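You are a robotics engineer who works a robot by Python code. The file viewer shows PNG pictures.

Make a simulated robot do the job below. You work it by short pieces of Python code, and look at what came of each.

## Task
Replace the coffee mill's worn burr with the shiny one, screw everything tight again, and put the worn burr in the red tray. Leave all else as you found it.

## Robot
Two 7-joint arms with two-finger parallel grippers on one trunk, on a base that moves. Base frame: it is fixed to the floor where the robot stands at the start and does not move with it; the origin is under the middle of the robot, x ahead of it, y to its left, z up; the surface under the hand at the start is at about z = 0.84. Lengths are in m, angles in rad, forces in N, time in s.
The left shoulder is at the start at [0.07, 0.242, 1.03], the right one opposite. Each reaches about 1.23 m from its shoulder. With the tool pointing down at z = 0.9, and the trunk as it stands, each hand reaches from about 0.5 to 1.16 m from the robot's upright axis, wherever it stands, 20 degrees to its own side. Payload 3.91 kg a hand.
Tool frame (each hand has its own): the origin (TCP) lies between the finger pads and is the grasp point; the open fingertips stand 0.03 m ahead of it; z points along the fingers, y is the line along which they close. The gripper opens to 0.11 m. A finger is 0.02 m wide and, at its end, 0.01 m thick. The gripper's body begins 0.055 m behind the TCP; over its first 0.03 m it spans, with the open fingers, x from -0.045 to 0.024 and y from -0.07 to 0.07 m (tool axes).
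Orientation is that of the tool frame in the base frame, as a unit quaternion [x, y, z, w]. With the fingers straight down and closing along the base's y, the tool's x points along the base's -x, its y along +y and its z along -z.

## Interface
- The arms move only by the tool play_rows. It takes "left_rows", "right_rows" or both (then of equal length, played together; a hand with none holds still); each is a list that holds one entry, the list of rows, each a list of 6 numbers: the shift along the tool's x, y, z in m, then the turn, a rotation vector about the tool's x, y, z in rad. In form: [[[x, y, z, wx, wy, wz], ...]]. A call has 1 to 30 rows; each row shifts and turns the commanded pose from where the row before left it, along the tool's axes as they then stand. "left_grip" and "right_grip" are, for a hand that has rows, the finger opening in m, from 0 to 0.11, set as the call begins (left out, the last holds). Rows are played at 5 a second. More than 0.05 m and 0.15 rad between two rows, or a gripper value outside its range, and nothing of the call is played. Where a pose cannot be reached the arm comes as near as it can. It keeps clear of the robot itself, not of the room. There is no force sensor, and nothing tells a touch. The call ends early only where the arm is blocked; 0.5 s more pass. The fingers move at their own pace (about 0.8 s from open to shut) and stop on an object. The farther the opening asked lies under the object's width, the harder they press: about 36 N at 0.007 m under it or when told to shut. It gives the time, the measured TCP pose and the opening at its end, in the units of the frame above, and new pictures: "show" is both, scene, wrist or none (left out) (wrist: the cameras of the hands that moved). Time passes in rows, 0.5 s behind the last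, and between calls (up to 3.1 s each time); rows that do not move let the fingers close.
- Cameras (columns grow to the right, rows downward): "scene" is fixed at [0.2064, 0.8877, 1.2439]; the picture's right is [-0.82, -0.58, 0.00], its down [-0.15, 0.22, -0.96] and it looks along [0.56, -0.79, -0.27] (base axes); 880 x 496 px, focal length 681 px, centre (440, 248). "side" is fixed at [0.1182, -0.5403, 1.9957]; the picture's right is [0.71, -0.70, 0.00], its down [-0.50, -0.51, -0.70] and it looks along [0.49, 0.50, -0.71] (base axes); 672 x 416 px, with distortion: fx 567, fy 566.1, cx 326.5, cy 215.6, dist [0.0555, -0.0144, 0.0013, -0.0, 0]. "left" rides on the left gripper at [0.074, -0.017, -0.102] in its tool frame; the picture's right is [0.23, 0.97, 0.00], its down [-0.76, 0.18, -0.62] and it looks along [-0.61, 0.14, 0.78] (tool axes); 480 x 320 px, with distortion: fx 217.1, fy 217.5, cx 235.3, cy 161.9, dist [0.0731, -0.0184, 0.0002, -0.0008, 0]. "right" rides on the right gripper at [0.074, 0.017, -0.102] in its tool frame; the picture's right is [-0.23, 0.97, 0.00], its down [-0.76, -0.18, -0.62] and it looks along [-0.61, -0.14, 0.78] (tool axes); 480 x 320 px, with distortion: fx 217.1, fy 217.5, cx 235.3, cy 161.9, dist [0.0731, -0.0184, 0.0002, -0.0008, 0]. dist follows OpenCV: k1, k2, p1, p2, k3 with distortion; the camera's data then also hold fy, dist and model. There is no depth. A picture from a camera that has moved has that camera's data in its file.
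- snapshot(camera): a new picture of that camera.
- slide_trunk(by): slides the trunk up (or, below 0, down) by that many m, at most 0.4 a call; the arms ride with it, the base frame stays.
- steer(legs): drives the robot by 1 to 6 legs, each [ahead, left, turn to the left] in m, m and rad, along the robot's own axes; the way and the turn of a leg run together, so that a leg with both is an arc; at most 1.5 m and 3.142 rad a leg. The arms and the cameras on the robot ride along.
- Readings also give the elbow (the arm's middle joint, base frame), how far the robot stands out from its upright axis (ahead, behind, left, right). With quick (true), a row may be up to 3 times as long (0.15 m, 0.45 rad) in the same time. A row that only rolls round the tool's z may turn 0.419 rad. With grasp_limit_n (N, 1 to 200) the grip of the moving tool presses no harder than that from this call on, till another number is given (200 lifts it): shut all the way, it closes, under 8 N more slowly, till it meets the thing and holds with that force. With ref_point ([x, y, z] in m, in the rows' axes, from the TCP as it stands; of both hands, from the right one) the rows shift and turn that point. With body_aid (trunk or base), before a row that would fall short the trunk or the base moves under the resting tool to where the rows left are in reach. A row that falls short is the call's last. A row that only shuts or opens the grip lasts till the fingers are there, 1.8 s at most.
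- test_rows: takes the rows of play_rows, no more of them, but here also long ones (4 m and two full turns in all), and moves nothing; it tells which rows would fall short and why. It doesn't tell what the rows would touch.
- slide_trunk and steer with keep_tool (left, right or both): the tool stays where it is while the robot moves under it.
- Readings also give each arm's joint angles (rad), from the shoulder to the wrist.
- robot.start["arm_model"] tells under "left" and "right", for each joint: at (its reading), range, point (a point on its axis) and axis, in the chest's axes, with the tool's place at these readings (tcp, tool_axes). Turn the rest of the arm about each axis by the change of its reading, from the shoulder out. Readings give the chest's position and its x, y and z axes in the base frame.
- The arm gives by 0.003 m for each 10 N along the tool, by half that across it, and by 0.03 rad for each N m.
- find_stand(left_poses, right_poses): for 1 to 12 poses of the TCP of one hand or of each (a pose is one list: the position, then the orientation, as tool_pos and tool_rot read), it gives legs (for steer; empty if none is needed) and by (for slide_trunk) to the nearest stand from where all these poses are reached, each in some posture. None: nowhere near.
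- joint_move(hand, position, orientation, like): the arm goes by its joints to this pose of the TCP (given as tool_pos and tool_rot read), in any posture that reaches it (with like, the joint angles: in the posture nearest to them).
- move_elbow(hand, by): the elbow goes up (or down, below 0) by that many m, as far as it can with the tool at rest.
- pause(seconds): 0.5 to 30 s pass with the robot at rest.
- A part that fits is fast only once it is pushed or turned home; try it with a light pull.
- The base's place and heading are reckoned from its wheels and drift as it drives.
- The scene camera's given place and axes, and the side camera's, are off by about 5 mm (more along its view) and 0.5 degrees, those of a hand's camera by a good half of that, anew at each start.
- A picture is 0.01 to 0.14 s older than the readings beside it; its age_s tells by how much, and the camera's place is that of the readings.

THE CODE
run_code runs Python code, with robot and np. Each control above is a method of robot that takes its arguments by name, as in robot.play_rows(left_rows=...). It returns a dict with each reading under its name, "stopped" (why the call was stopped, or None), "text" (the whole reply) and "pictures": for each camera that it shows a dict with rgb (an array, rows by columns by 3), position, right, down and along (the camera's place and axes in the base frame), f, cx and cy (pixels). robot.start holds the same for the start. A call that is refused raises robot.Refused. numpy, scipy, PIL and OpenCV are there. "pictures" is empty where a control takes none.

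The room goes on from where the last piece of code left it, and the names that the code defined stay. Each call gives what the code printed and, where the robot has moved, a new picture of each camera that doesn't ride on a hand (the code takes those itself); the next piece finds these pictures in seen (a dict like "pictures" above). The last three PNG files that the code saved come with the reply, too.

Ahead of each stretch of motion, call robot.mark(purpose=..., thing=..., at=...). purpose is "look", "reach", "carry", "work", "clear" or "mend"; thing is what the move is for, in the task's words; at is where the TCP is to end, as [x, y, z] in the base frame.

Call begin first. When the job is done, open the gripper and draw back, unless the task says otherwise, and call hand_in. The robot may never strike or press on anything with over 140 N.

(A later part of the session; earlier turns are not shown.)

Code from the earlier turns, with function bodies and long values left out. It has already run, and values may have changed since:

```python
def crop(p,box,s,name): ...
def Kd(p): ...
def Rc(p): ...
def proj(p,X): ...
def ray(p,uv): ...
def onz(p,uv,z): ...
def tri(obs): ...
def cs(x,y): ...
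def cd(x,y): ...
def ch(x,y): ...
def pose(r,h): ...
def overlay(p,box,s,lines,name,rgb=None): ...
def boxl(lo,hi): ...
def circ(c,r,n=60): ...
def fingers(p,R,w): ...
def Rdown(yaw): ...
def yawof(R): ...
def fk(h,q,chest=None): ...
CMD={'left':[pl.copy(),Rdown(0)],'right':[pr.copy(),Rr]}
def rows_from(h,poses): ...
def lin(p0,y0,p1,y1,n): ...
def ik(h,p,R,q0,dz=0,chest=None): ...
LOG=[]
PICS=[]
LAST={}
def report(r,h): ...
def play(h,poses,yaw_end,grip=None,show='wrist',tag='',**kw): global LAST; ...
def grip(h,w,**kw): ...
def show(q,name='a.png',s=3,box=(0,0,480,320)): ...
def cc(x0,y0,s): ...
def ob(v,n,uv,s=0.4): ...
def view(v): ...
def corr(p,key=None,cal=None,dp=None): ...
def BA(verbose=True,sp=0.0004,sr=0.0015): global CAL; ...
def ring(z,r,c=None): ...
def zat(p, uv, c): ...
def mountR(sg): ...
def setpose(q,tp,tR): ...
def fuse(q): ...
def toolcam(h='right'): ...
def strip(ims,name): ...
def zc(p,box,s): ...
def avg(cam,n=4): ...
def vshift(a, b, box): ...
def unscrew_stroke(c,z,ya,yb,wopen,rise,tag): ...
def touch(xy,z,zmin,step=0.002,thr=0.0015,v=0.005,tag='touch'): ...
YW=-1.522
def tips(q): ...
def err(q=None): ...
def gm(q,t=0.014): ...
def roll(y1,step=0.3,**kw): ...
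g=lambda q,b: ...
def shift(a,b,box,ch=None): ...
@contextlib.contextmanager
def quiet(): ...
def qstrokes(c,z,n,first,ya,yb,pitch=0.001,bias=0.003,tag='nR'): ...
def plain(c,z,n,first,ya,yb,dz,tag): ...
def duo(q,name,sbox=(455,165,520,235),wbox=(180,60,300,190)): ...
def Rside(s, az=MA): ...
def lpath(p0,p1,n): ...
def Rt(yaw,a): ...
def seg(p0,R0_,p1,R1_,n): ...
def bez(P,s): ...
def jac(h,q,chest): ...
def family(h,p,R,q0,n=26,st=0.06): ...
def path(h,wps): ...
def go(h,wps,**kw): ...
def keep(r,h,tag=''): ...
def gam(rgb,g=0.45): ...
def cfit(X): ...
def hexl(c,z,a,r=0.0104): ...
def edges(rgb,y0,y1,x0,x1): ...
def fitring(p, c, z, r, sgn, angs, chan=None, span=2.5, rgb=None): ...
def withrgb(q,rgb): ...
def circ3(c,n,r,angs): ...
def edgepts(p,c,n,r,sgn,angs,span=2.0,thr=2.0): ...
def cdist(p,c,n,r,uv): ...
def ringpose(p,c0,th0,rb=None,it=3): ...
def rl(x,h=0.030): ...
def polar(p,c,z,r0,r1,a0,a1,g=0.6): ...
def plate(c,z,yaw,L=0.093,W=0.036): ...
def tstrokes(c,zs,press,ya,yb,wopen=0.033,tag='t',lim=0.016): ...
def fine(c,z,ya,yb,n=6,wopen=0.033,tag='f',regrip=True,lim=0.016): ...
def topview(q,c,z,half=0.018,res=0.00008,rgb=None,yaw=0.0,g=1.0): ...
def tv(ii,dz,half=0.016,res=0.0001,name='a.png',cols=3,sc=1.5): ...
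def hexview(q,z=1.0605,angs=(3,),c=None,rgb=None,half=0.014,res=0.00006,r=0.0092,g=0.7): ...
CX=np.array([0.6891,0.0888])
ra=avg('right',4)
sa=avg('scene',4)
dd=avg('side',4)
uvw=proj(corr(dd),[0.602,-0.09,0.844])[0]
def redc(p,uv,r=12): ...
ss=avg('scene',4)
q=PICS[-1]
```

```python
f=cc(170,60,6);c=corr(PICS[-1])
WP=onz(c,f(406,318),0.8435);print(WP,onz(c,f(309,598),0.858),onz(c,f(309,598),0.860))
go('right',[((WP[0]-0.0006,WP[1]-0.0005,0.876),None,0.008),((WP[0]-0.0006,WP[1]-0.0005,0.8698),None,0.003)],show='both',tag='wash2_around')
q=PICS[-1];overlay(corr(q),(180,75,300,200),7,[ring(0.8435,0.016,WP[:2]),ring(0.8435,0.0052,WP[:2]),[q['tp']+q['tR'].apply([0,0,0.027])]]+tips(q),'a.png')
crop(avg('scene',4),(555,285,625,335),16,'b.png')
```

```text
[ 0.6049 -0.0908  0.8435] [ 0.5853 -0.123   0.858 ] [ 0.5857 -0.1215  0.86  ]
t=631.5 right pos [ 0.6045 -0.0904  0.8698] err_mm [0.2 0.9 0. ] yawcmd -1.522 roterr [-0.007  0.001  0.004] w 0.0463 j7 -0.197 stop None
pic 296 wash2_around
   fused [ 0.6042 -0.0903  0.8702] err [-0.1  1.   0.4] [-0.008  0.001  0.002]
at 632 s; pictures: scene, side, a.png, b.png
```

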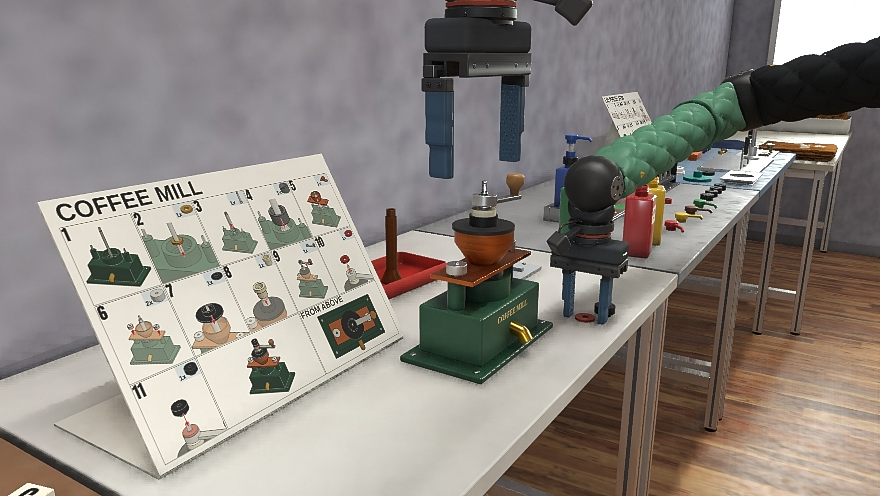

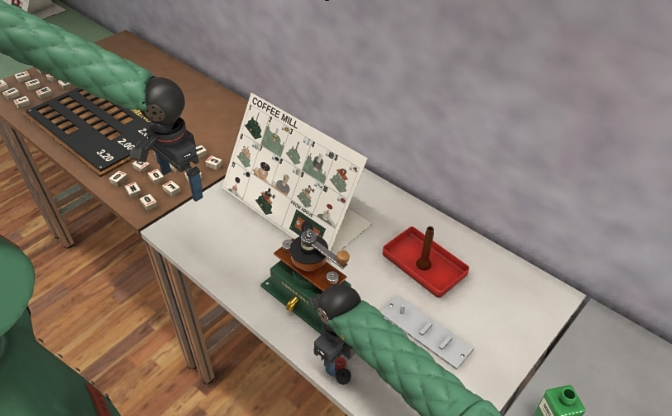

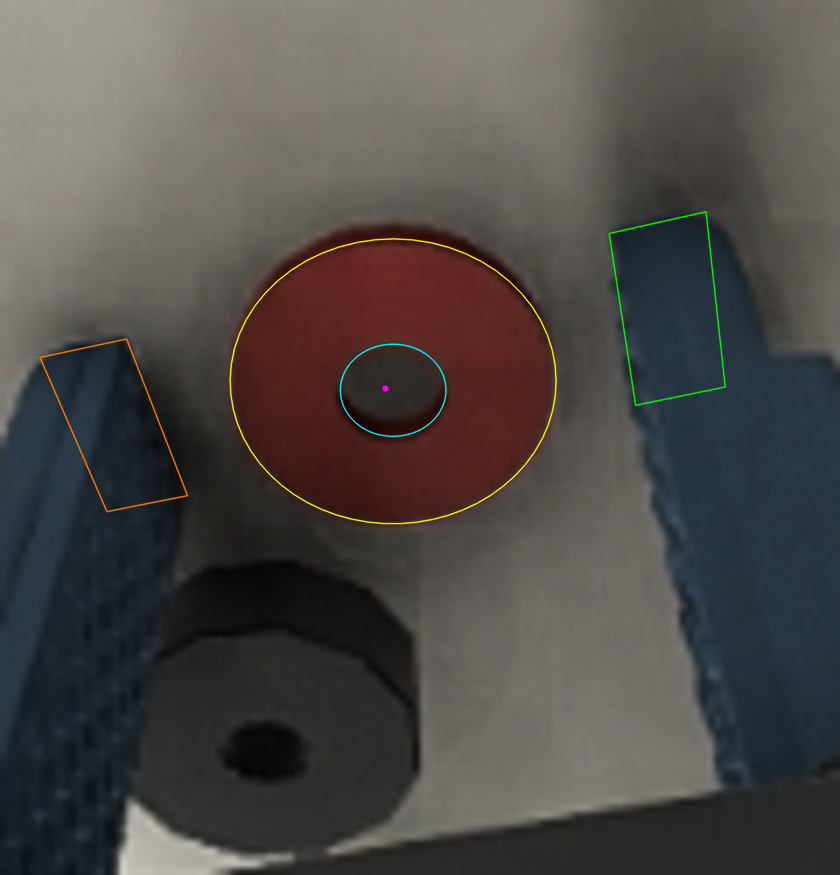

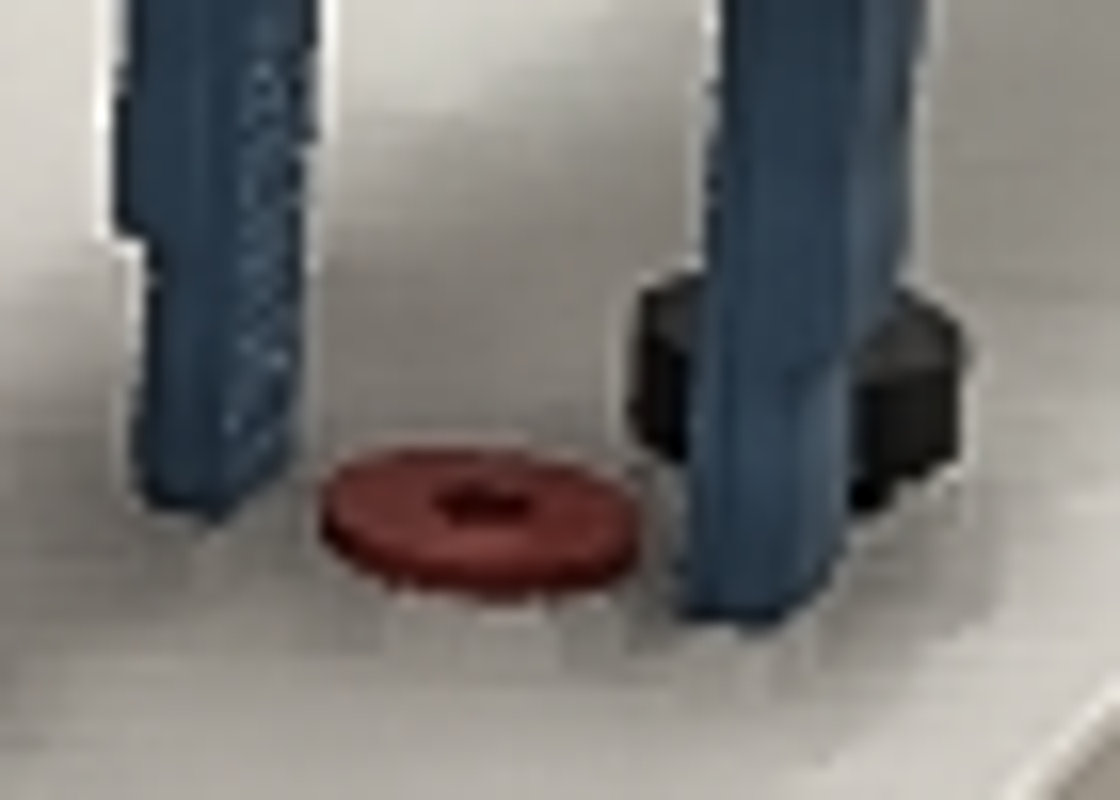

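```python
for j,l in enumerate(LOG):
    if l[2].get('stopped') or (l[0]=='touch' and j<70): print(j,l[0],l[3],l[2]['right_tool_pos'],l[2]['stopped'],l[2]['right_width'])
sa=avg('scene',10);q=PICS[-1]
overlay(corr(sa),(560,305,615,330),26,[ring(0.8435,0.016,WP[:2]),ring(0.840,0.016,WP[:2])]+tips(q),'b.png')
```

```text
26 touch [ 0.585  -0.125   0.8745] [0.5841, -0.1242, 0.8738] None 0.032
27 touch [ 0.585  -0.125   0.8715] [0.584, -0.1241, 0.8737] None 0.032
35 touch [ 0.585  -0.185   0.8705] [0.5846, -0.1845, 0.8698] None 0.0007
36 touch [ 0.585  -0.185   0.8685] [0.5853, -0.185, 0.8693] stopped in row 1 (right hand): the arm was blocked; the commanded pose is now the measured one 0.0
at 632 s; pictures: b.png
```

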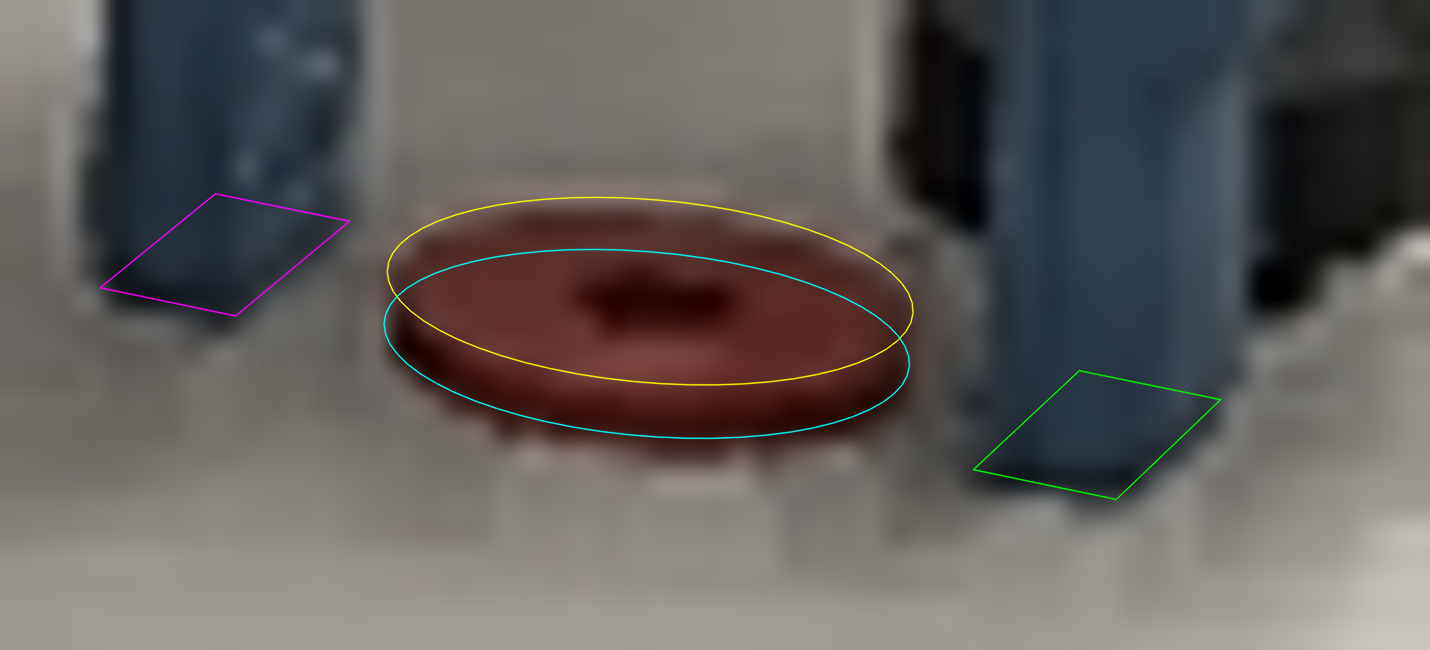

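```python
grip('right',0.0,show='both',tag='wash2_grip',grasp_limit_n=7);iW2=len(PICS)-1
print(LAST['right_width'])
strip([zc(PICS[i],(195,95,280,165),8) for i in (296,iW2)],'a.png')
```

```text
t=633.3 right pos [ 0.604  -0.0902  0.8698] err_mm [-0.3  1.1  0. ] yawcmd -1.522 roterr [-0.006 -0.     0.002] w 0.0301 j7 -0.199 stop None
pic 297 wash2_grip
   fused [ 0.6043 -0.0907  0.8706] err [-0.1  0.6  0.8] [-0.004  0.     0.002]
0.0301
at 633 s; pictures: scene, side, a.png
```

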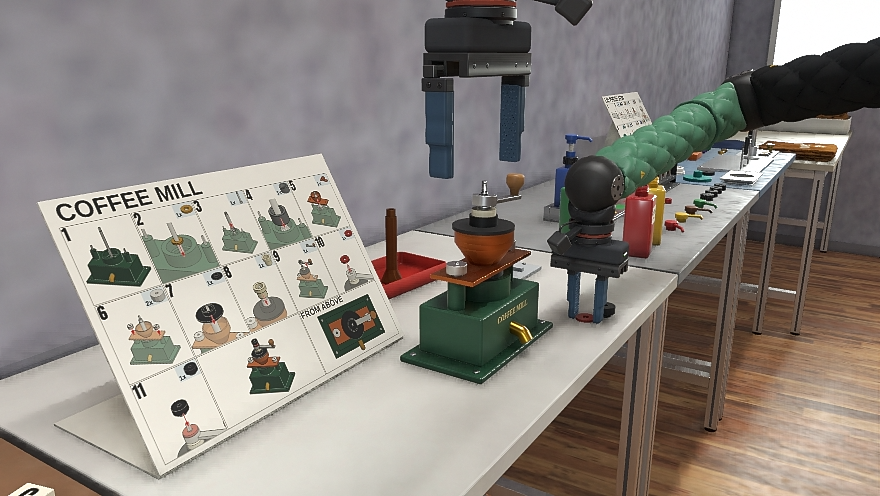

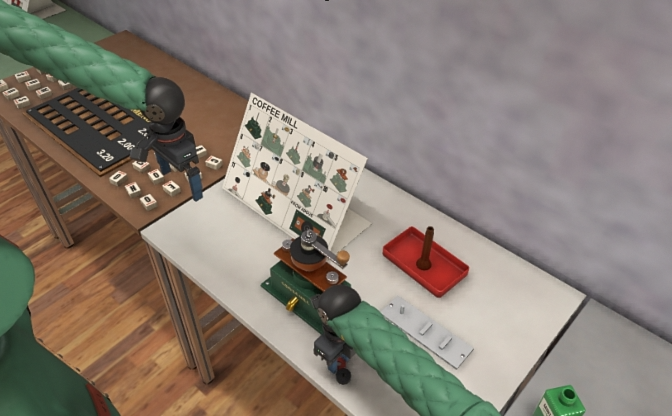

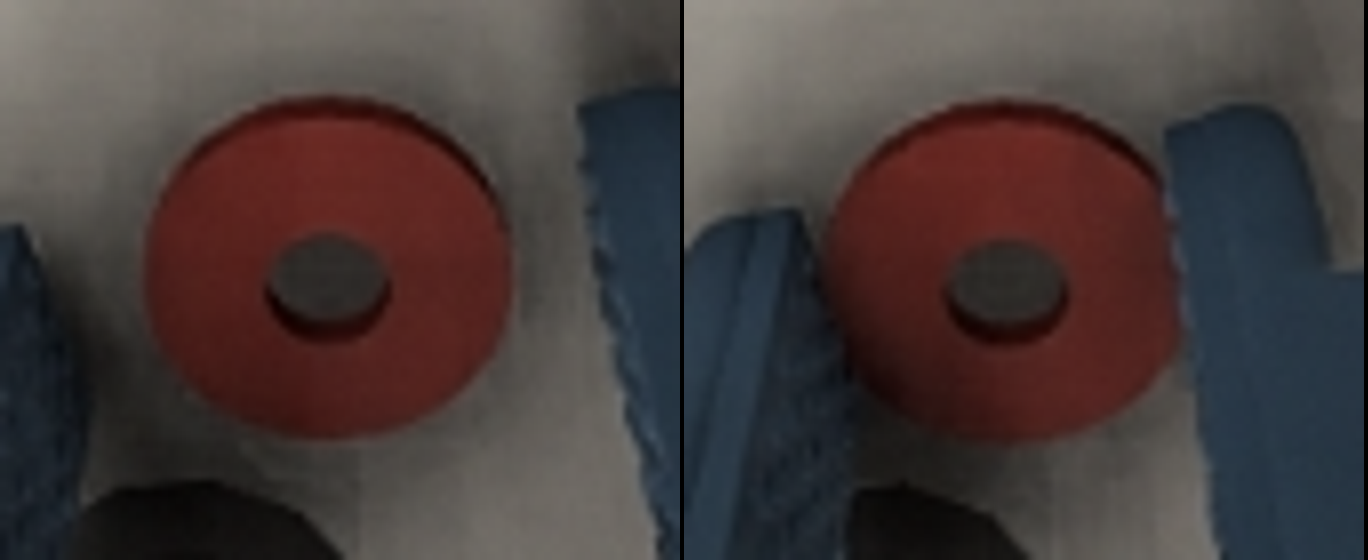

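```python
def wmeas(p):
    a=p['rgb'][95:165,200:275].astype(float);m=np.clip(((a[...,0]-a[...,1])/(a[...,0]+1)-0.2)/0.2,0,1)
    yy,xx=np.mgrid[95:165,200:275];A=m.sum();cx,cy=(m*xx).sum()/A,(m*yy).sum()/A
    return np.round([cx,cy,A,np.sqrt((m*(yy-cy)**2).sum()/A)],2)
robot.mark(purpose='carry',thing='red washer onto the spindle',at=[0.689,0.0906,1.095])
W0=CMD['right'][0][:2].copy()
go('right',[((*W0,0.885),None,0.005)],show='both',tag='wash2_lift1')
print(wmeas(PICS[iW2]),wmeas(PICS[-1]))
if LAST['right_width']>0.029 and abs(wmeas(PICS[-1])[1]-wmeas(PICS[iW2])[1])<0.5:
    go('right',[((W0[0]+0.004,W0[1]+0.004,0.925),None,0.01)],show='both',tag='wash2_lift2')
    print(wmeas(PICS[-1]))
strip([zc(PICS[i],(195,95,280,165),6) for i in range(iW2,len(PICS))],'a.png')
```

```text
t=634.7 right pos [ 0.6042 -0.0903  0.8858] err_mm [-0.1  1.   0.8] yawcmd -1.522 roterr [-0.006 -0.     0.002] w 0.0301 j7 -0.194 stop None
pic 298 wash2_lift1
   fused [ 0.6042 -0.0902  0.8861] err [-0.2  1.1  1.1] [-0.004  0.001  0.001]
[ 234.38  128.73 1439.91   11.28] [ 234.18  128.95 1466.75   11.57]
t=636.1 right pos [ 0.6073 -0.086   0.9238] err_mm [-1.   1.3 -1.2] yawcmd -1.522 roterr [-0.006 -0.     0.002] w 0.0301 j7 -0.192 stop None
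pic 299 wash2_lift2
   fused [ 0.6074 -0.0859  0.9247] err [-0.9  1.4 -0.3] [-0.003  0.001  0.001]
[ 234.18  128.64 1445.2    11.37]
at 636 s; pictures: scene, side, a.png
```

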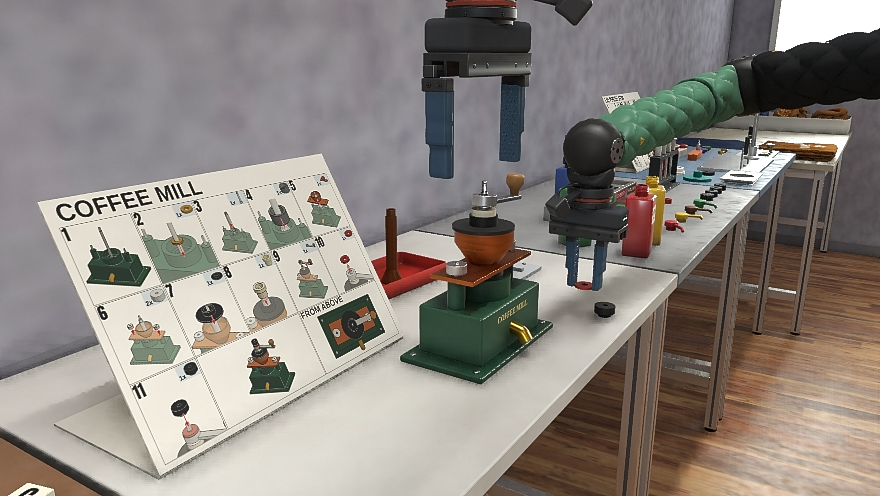

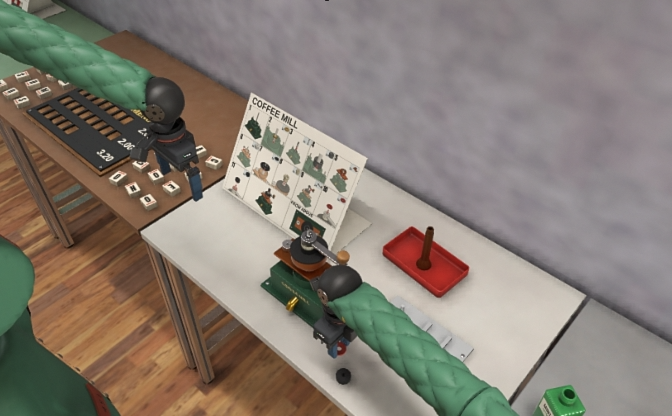

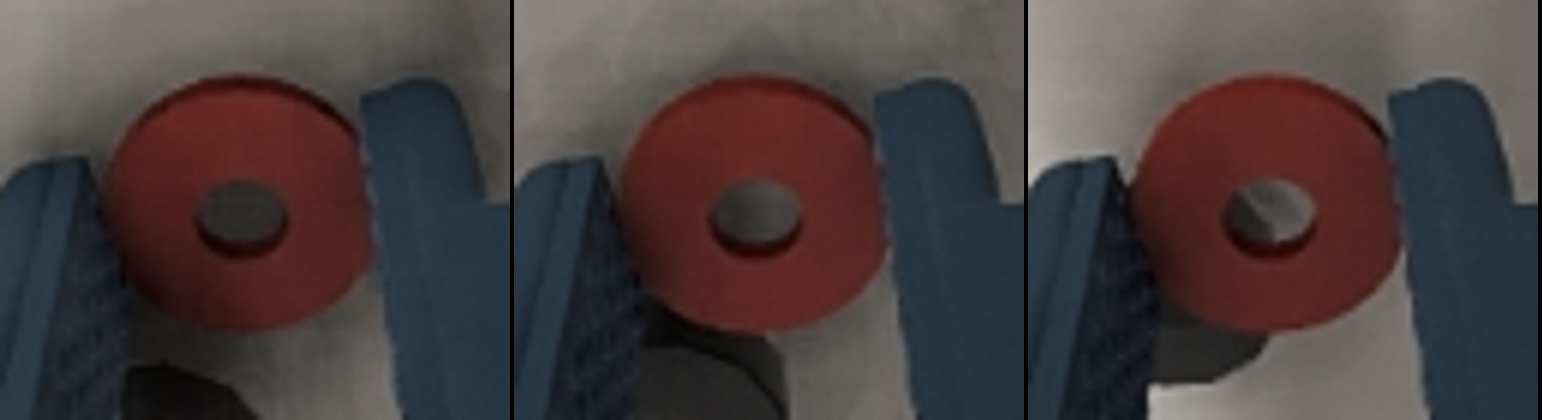

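```python
def wedges(p):
    a=p['rgb'].astype(float);ch=(a[...,0]-a[...,1])[:,231:239].mean(1)
    def cross(y0,y1):
        s=ch[y0:y1];lo,hi=s[:2].mean(),s[-2:].mean();t=(s-lo)/(hi-lo);return y0-0.5+(1-np.clip(t,0,1)).sum()
    return np.round([cross(102,113),cross(120,130),cross(145,156)],2)
for i in range(iW2,len(PICS)): print(i,wedges(PICS[i]))
print(wedges(avg('right',6)),robot.snapshot(camera='right')['clock'])
for j,l in enumerate(LOG[28:38]): print(j+28,l[0],l[3],l[2]['clock'],l[2]['right_width'])
```

```text
297 [108.26 124.75 149.61]
298 [107.47 124.74 149.89]
299 [106.9  124.57 149.88]
Traceback (most recent call last):
  File "code157", line 7, in <module>
    print(wedges(avg('right',6)),robot.snapshot(camera='right')['clock'])
                                 ~~~~~~~~~~~~~~~~~~~~~~~~~~~~~~^^^^^^^^^
KeyError: 'clock'
at 636 s; pictures: none, as the robot has not moved
```

```python
WX=np.array([0.6888,0.0897])
go('right',[((0.607,-0.082,1.0),None,0.03),((0.609,-0.06,1.07),None,0.035),((0.632,0.02,1.125),None,0.035),((0.677,0.08,1.128),None,0.03),((*WX,1.123),None,0.01),((*WX,1.1155),None,0.005)],show='both',tag='wash2_over')
print(wedges(PICS[-1]),LAST['right_width'])
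ra=avg('right',4);sa=avg('scene',4);q=PICS[-1];c=withrgb(q,ra['rgb'])
zt=q['tp'][2]-0.0267
strip([overlay(c,(195,90,280,165),9,[ring(zt,0.0052),ring(zt,0.016),ring(1.081,0.004)],None,gam(ra['rgb'],0.7)),zc(PICS[299],(195,90,280,165),9)],'a.png')
crop(sa,(460,160,510,210),16,'b.png')
```

```text
t=639.8 right pos [0.6885 0.0907 1.1168] err_mm [-0.3  1.   1.3] yawcmd -1.522 roterr [-0.006 -0.     0.002] w 0.0301 j7 -0.159 stop None
pic 300 wash2_over
   fused [0.6891 0.0914 1.1163] err [0.3 1.7 0.8] [-0.004  0.     0.001]
[106.66 124.69 149.62] 0.0301
at 640 s; pictures: scene, side, a.png, b.png
```

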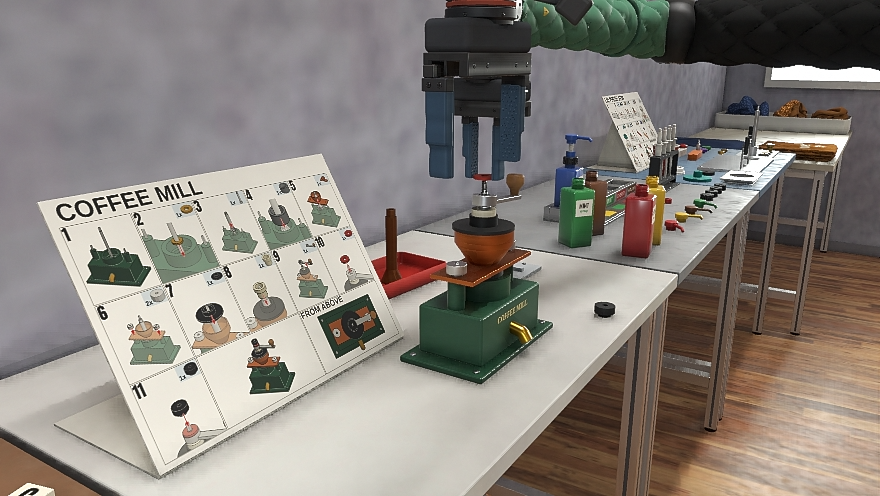

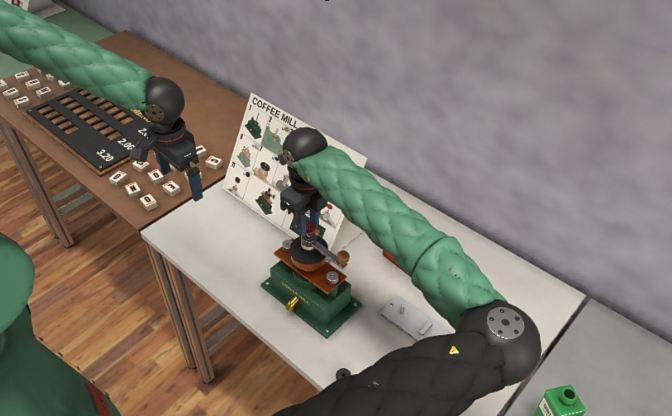

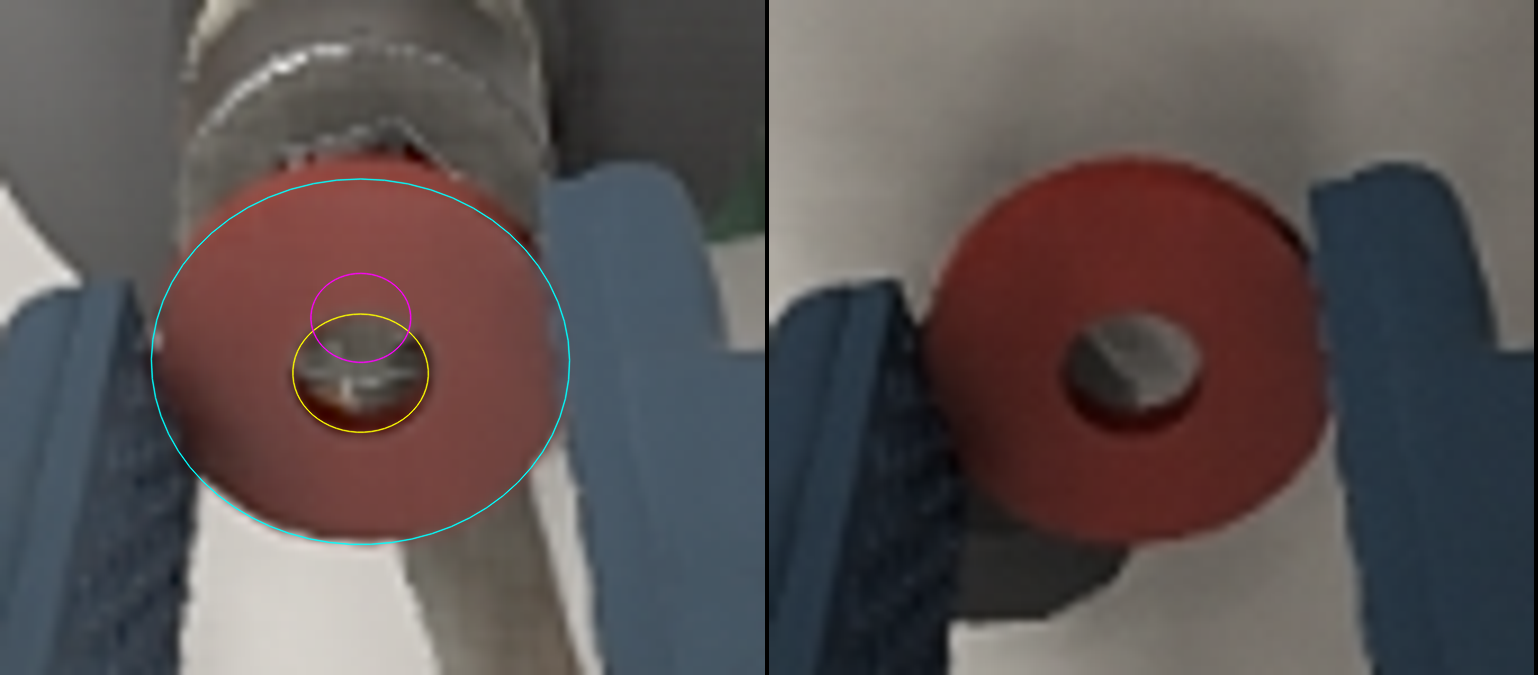

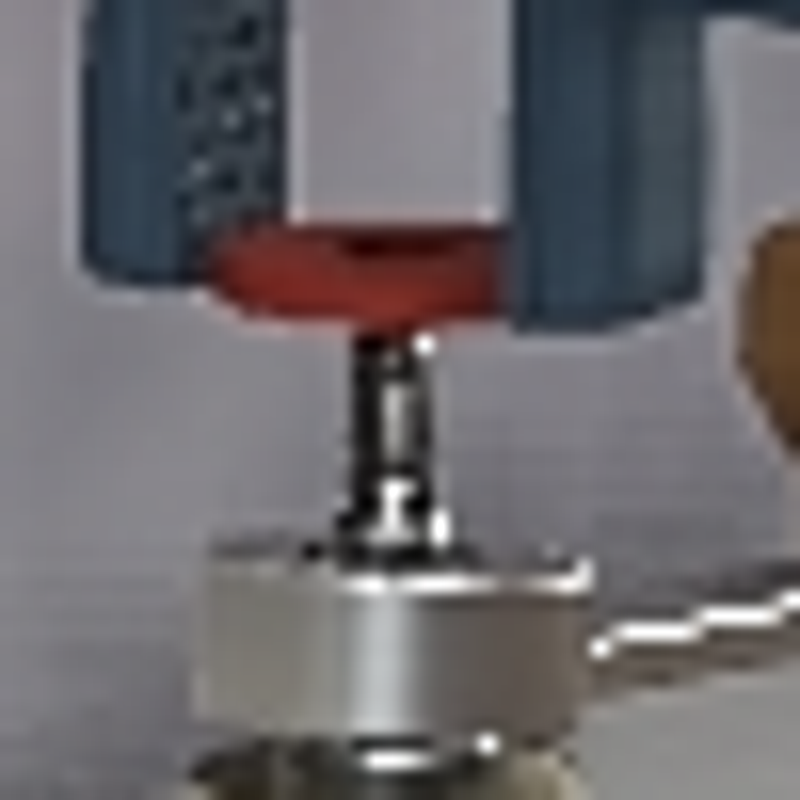

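```python
go('right',[((*WX,1.1005),None,0.004)],show='both',tag='wash2_tip')
print(wedges(PICS[-1]),LAST['right_width'])
ra=avg('right',6);sa=avg('scene',6);q=PICS[-1];c=withrgb(q,ra['rgb'])
zt=q['tp'][2]-0.0277
overlay(c,(210,105,262,160),16,[ring(zt,0.0053),ring(1.081,0.004),ring(zt,0.004)],'a.png',gam(ra['rgb'],0.7))
crop(sa,(460,170,510,215),18,'b.png')
```

```text
t=641.0 right pos [0.6883 0.09   1.1002] err_mm [-0.5  0.3 -0.3] yawcmd -1.522 roterr [-0.006 -0.     0.002] w 0.0301 j7 -0.159 stop None
pic 301 wash2_tip
   fused [0.6886 0.0905 1.1009] err [-0.2  0.8  0.4] [-0.004  0.     0.001]
[106.54 124.58 149.79] 0.0301
at 641 s; pictures: scene, side, a.png, b.png
```

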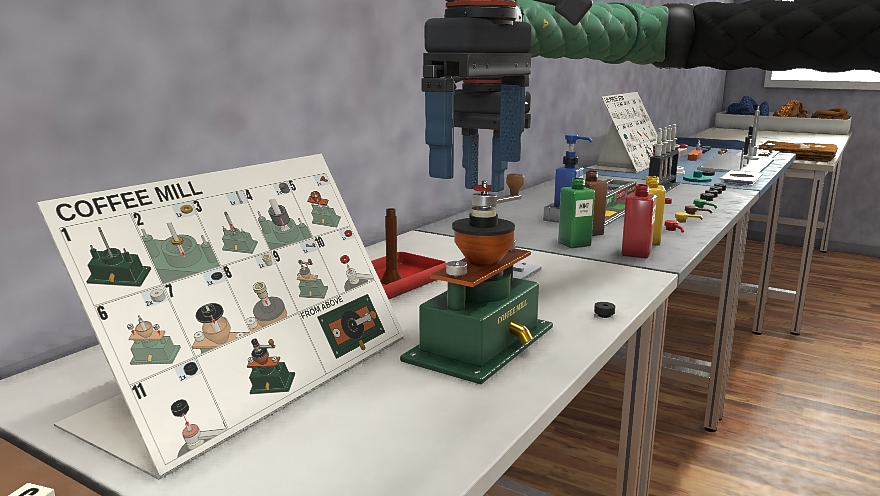

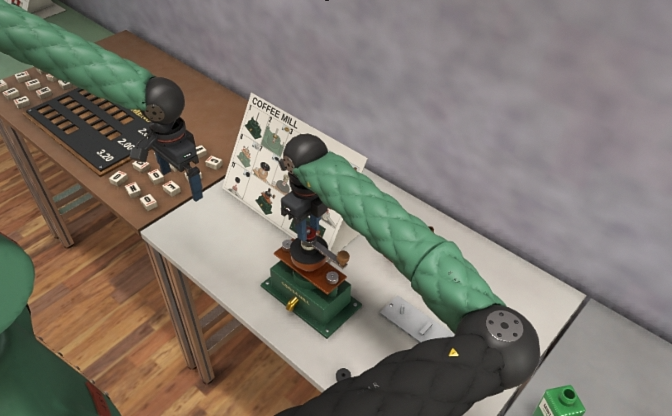

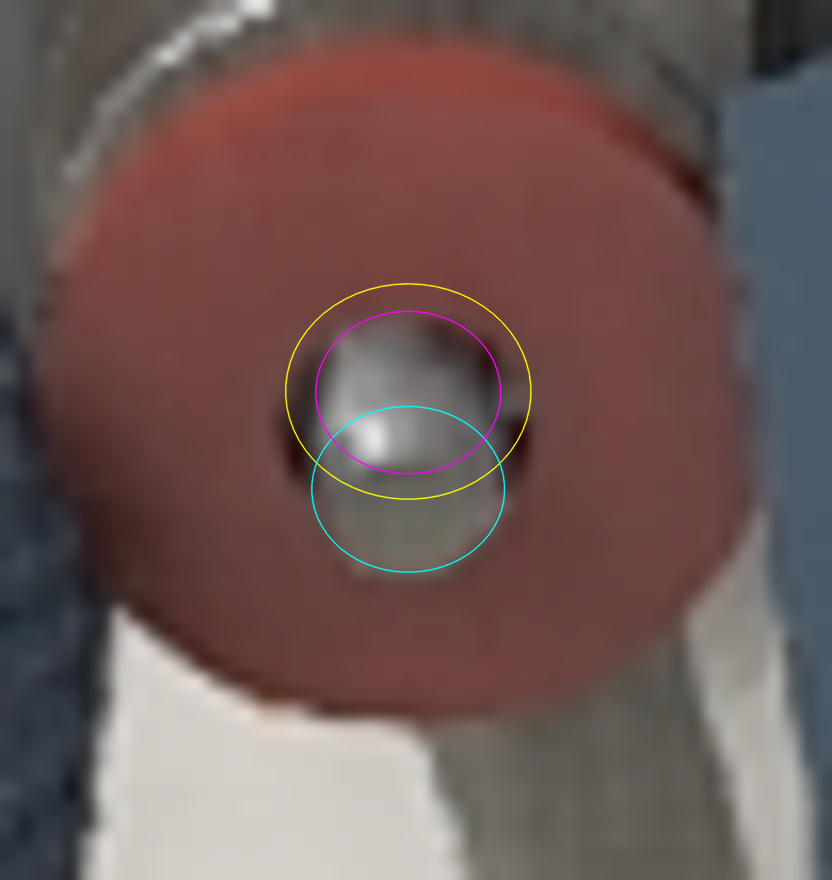

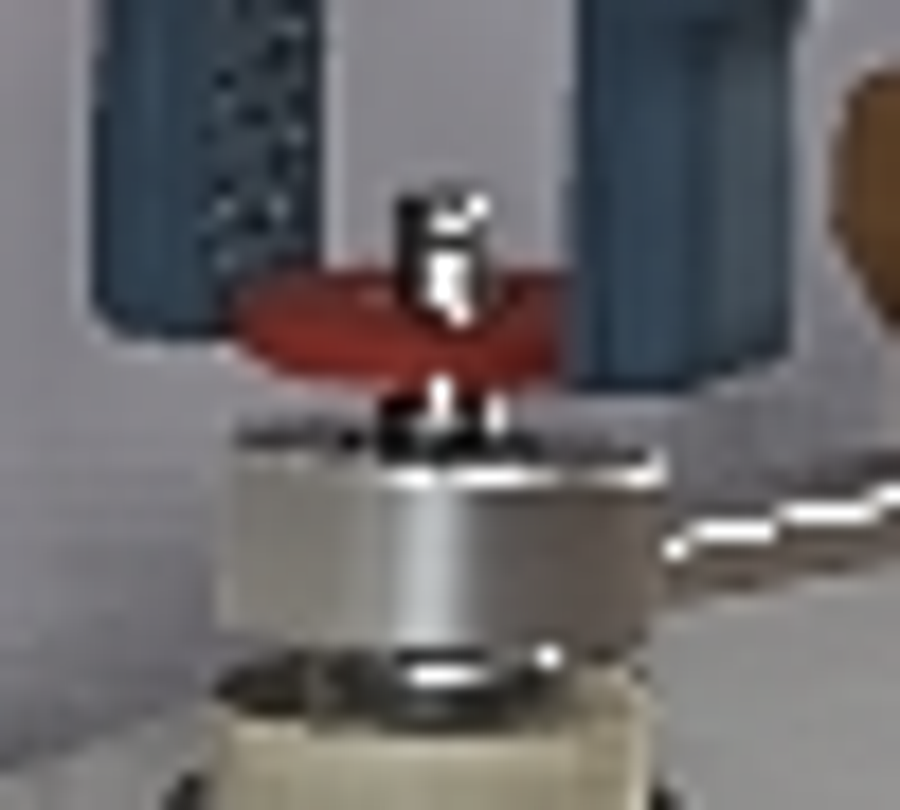

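```python
WX=np.array([0.6889,0.0906])
go('right',[((*WX,1.0995),None),((*WX,1.0942),None,0.002)],show='both',tag='wash2_down')
print(wedges(PICS[-1]),LAST['right_width'])
ra=avg('right',6);sa=avg('scene',6)
strip([gam(zc(p,(205,95,270,170),11),0.7) for p in (ra,PICS[23])],'a.png')
strip([zc(p,(460,170,510,215),15) for p in (sa,PICS[23]['scene'])],'b.png')
```

```text
t=642.0 right pos [0.6886 0.0922 1.0941] err_mm [-0.3  1.6 -0.1] yawcmd -1.522 roterr [-0.006 -0.     0.002] w 0.0301 j7 -0.159 stop None
pic 302 wash2_down
   fused [0.6885 0.0921 1.095 ] err [-0.4  1.5  0.8] [-0.004  0.001  0.002]
[106.53 124.54 151.82] 0.0301
at 642 s; pictures: scene, side, a.png, b.png
```

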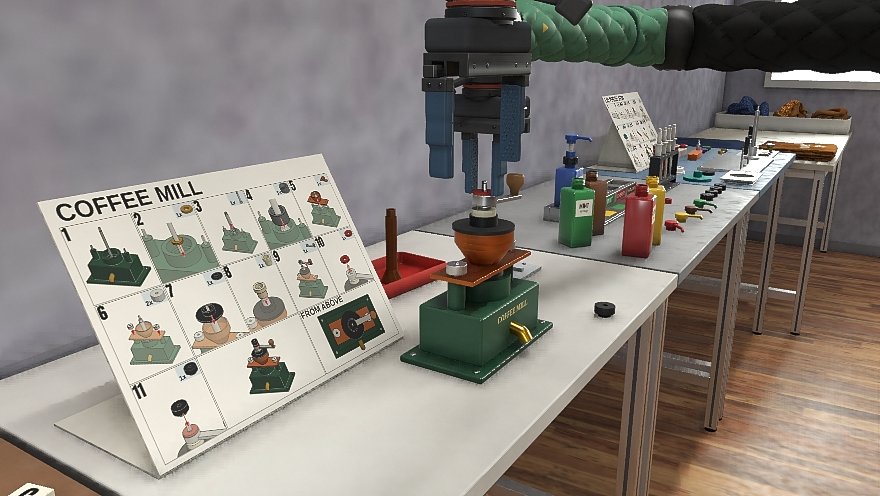

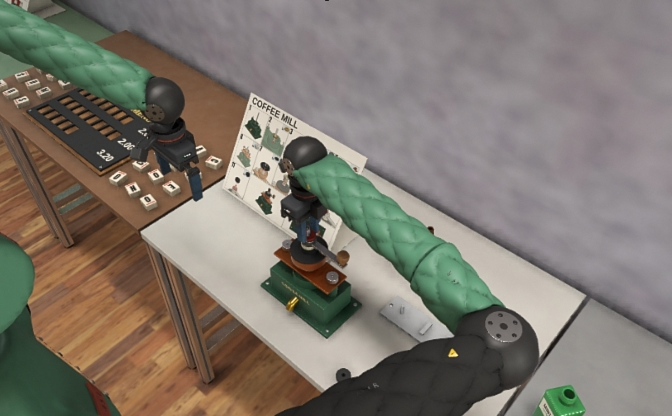

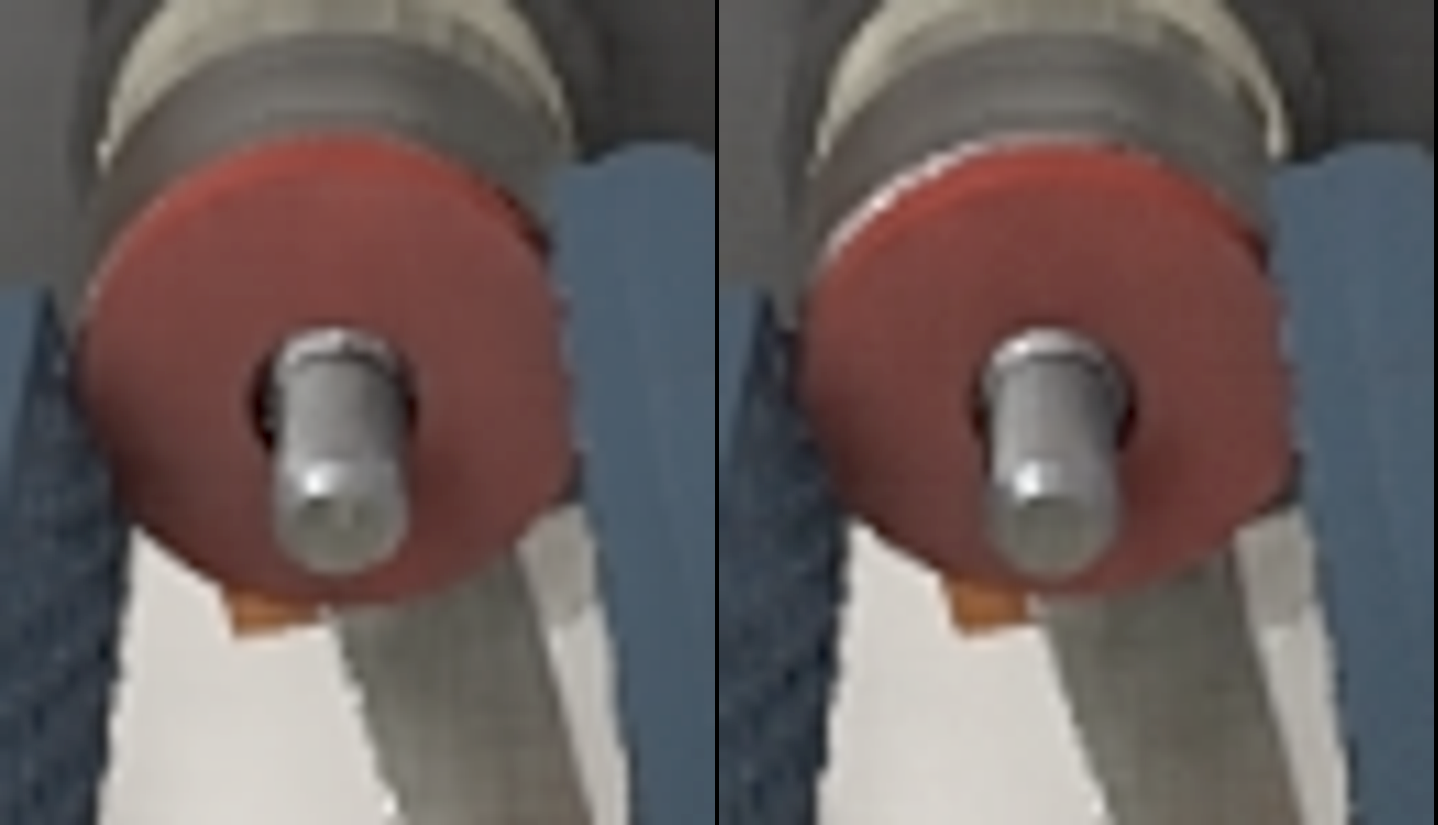

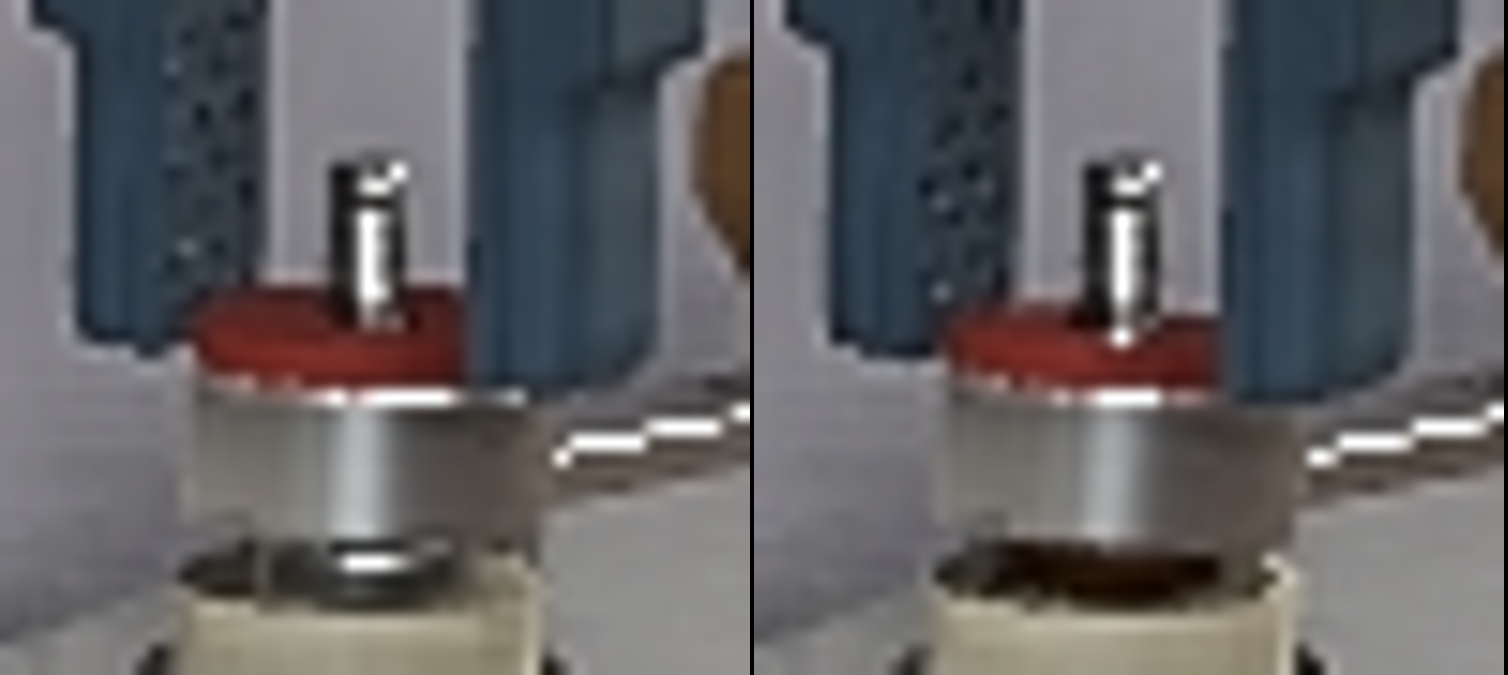

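```python
robot.mark(purpose='clear',thing='red washer',at=[0.689,0.0906,1.125])
grip('right',0.046,show='both',tag='wash2_open',grasp_limit_n=200)
go('right',[((*WX,1.123),None,0.015)],show='both',tag='wash2_left')
YK=-0.624
robot.mark(purpose='reach',thing='black top nut',at=[0.585,-0.124,0.8745])
go('right',[((0.66,0.07,1.13),-1.45),((0.605,0.0,1.10),-1.2),((0.588,-0.10,1.0),-0.8),((0.5852,-0.1242,0.94),YK,0.025),((0.5852,-0.1242,0.90),YK,0.02)],show='both',tag='knob2_hover')
q=PICS[-1]
def gon(c,z,r,a0,n=12): t=np.radians(a0+360/n*np.arange(n+1));return np.c_[c[0]+r*np.cos(t),c[1]+r*np.sin(t),np.full(n+1,z)]
overlay(corr(q),(180,70,300,180),7,[gon((0.5852,-0.1238),0.858,0.0165,np.degrees(-0.1)+15),ring(0.858,0.004,(0.5852,-0.1238))]+tips(q),'a.png',gam(q['rgb'],0.6))
strip([zc(p,(460,170,510,215),15) for p in (avg('scene',4),PICS[21]['scene'])],'b.png')
strip([gam(zc(PICS[i],(190,85,285,180),4),0.6) for i in (5,16,18,20)],'c.png')
```

```text
t=643.0 right pos [0.6893 0.0916 1.0922] err_mm [ 0.4  1.  -2. ] yawcmd -1.522 roterr [-0.006  0.003  0.002] w 0.0457 j7 -0.159 stop None
pic 303 wash2_open
   fused [0.6892 0.0908 1.0928] err [ 0.3  0.2 -1.4] [-0.004  0.002  0.002]
t=643.8 right pos [0.6875 0.0899 1.1228] err_mm [-1.4 -0.7 -0.2] yawcmd -1.522 roterr [-0.006 -0.     0.002] w 0.0457 j7 -0.159 stop None
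pic 304 wash2_left
   fused [0.688  0.0903 1.1239] err [-0.9 -0.3  0.9] [-0.005  0.001  0.001]
t=647.2 right pos [ 0.5854 -0.1226  0.9005] err_mm [0.2 1.6 0.5] yawcmd -0.624 roterr [-0.006  0.002 -0.006] w 0.0457 j7 -1.094 stop None
pic 305 knob2_hover
   fused [ 0.5851 -0.1237  0.9008] err [-0.1  0.5  0.8] [-0.005  0.002 -0.007]
at 647 s; pictures: scene, side, a.png, b.png, c.png
```

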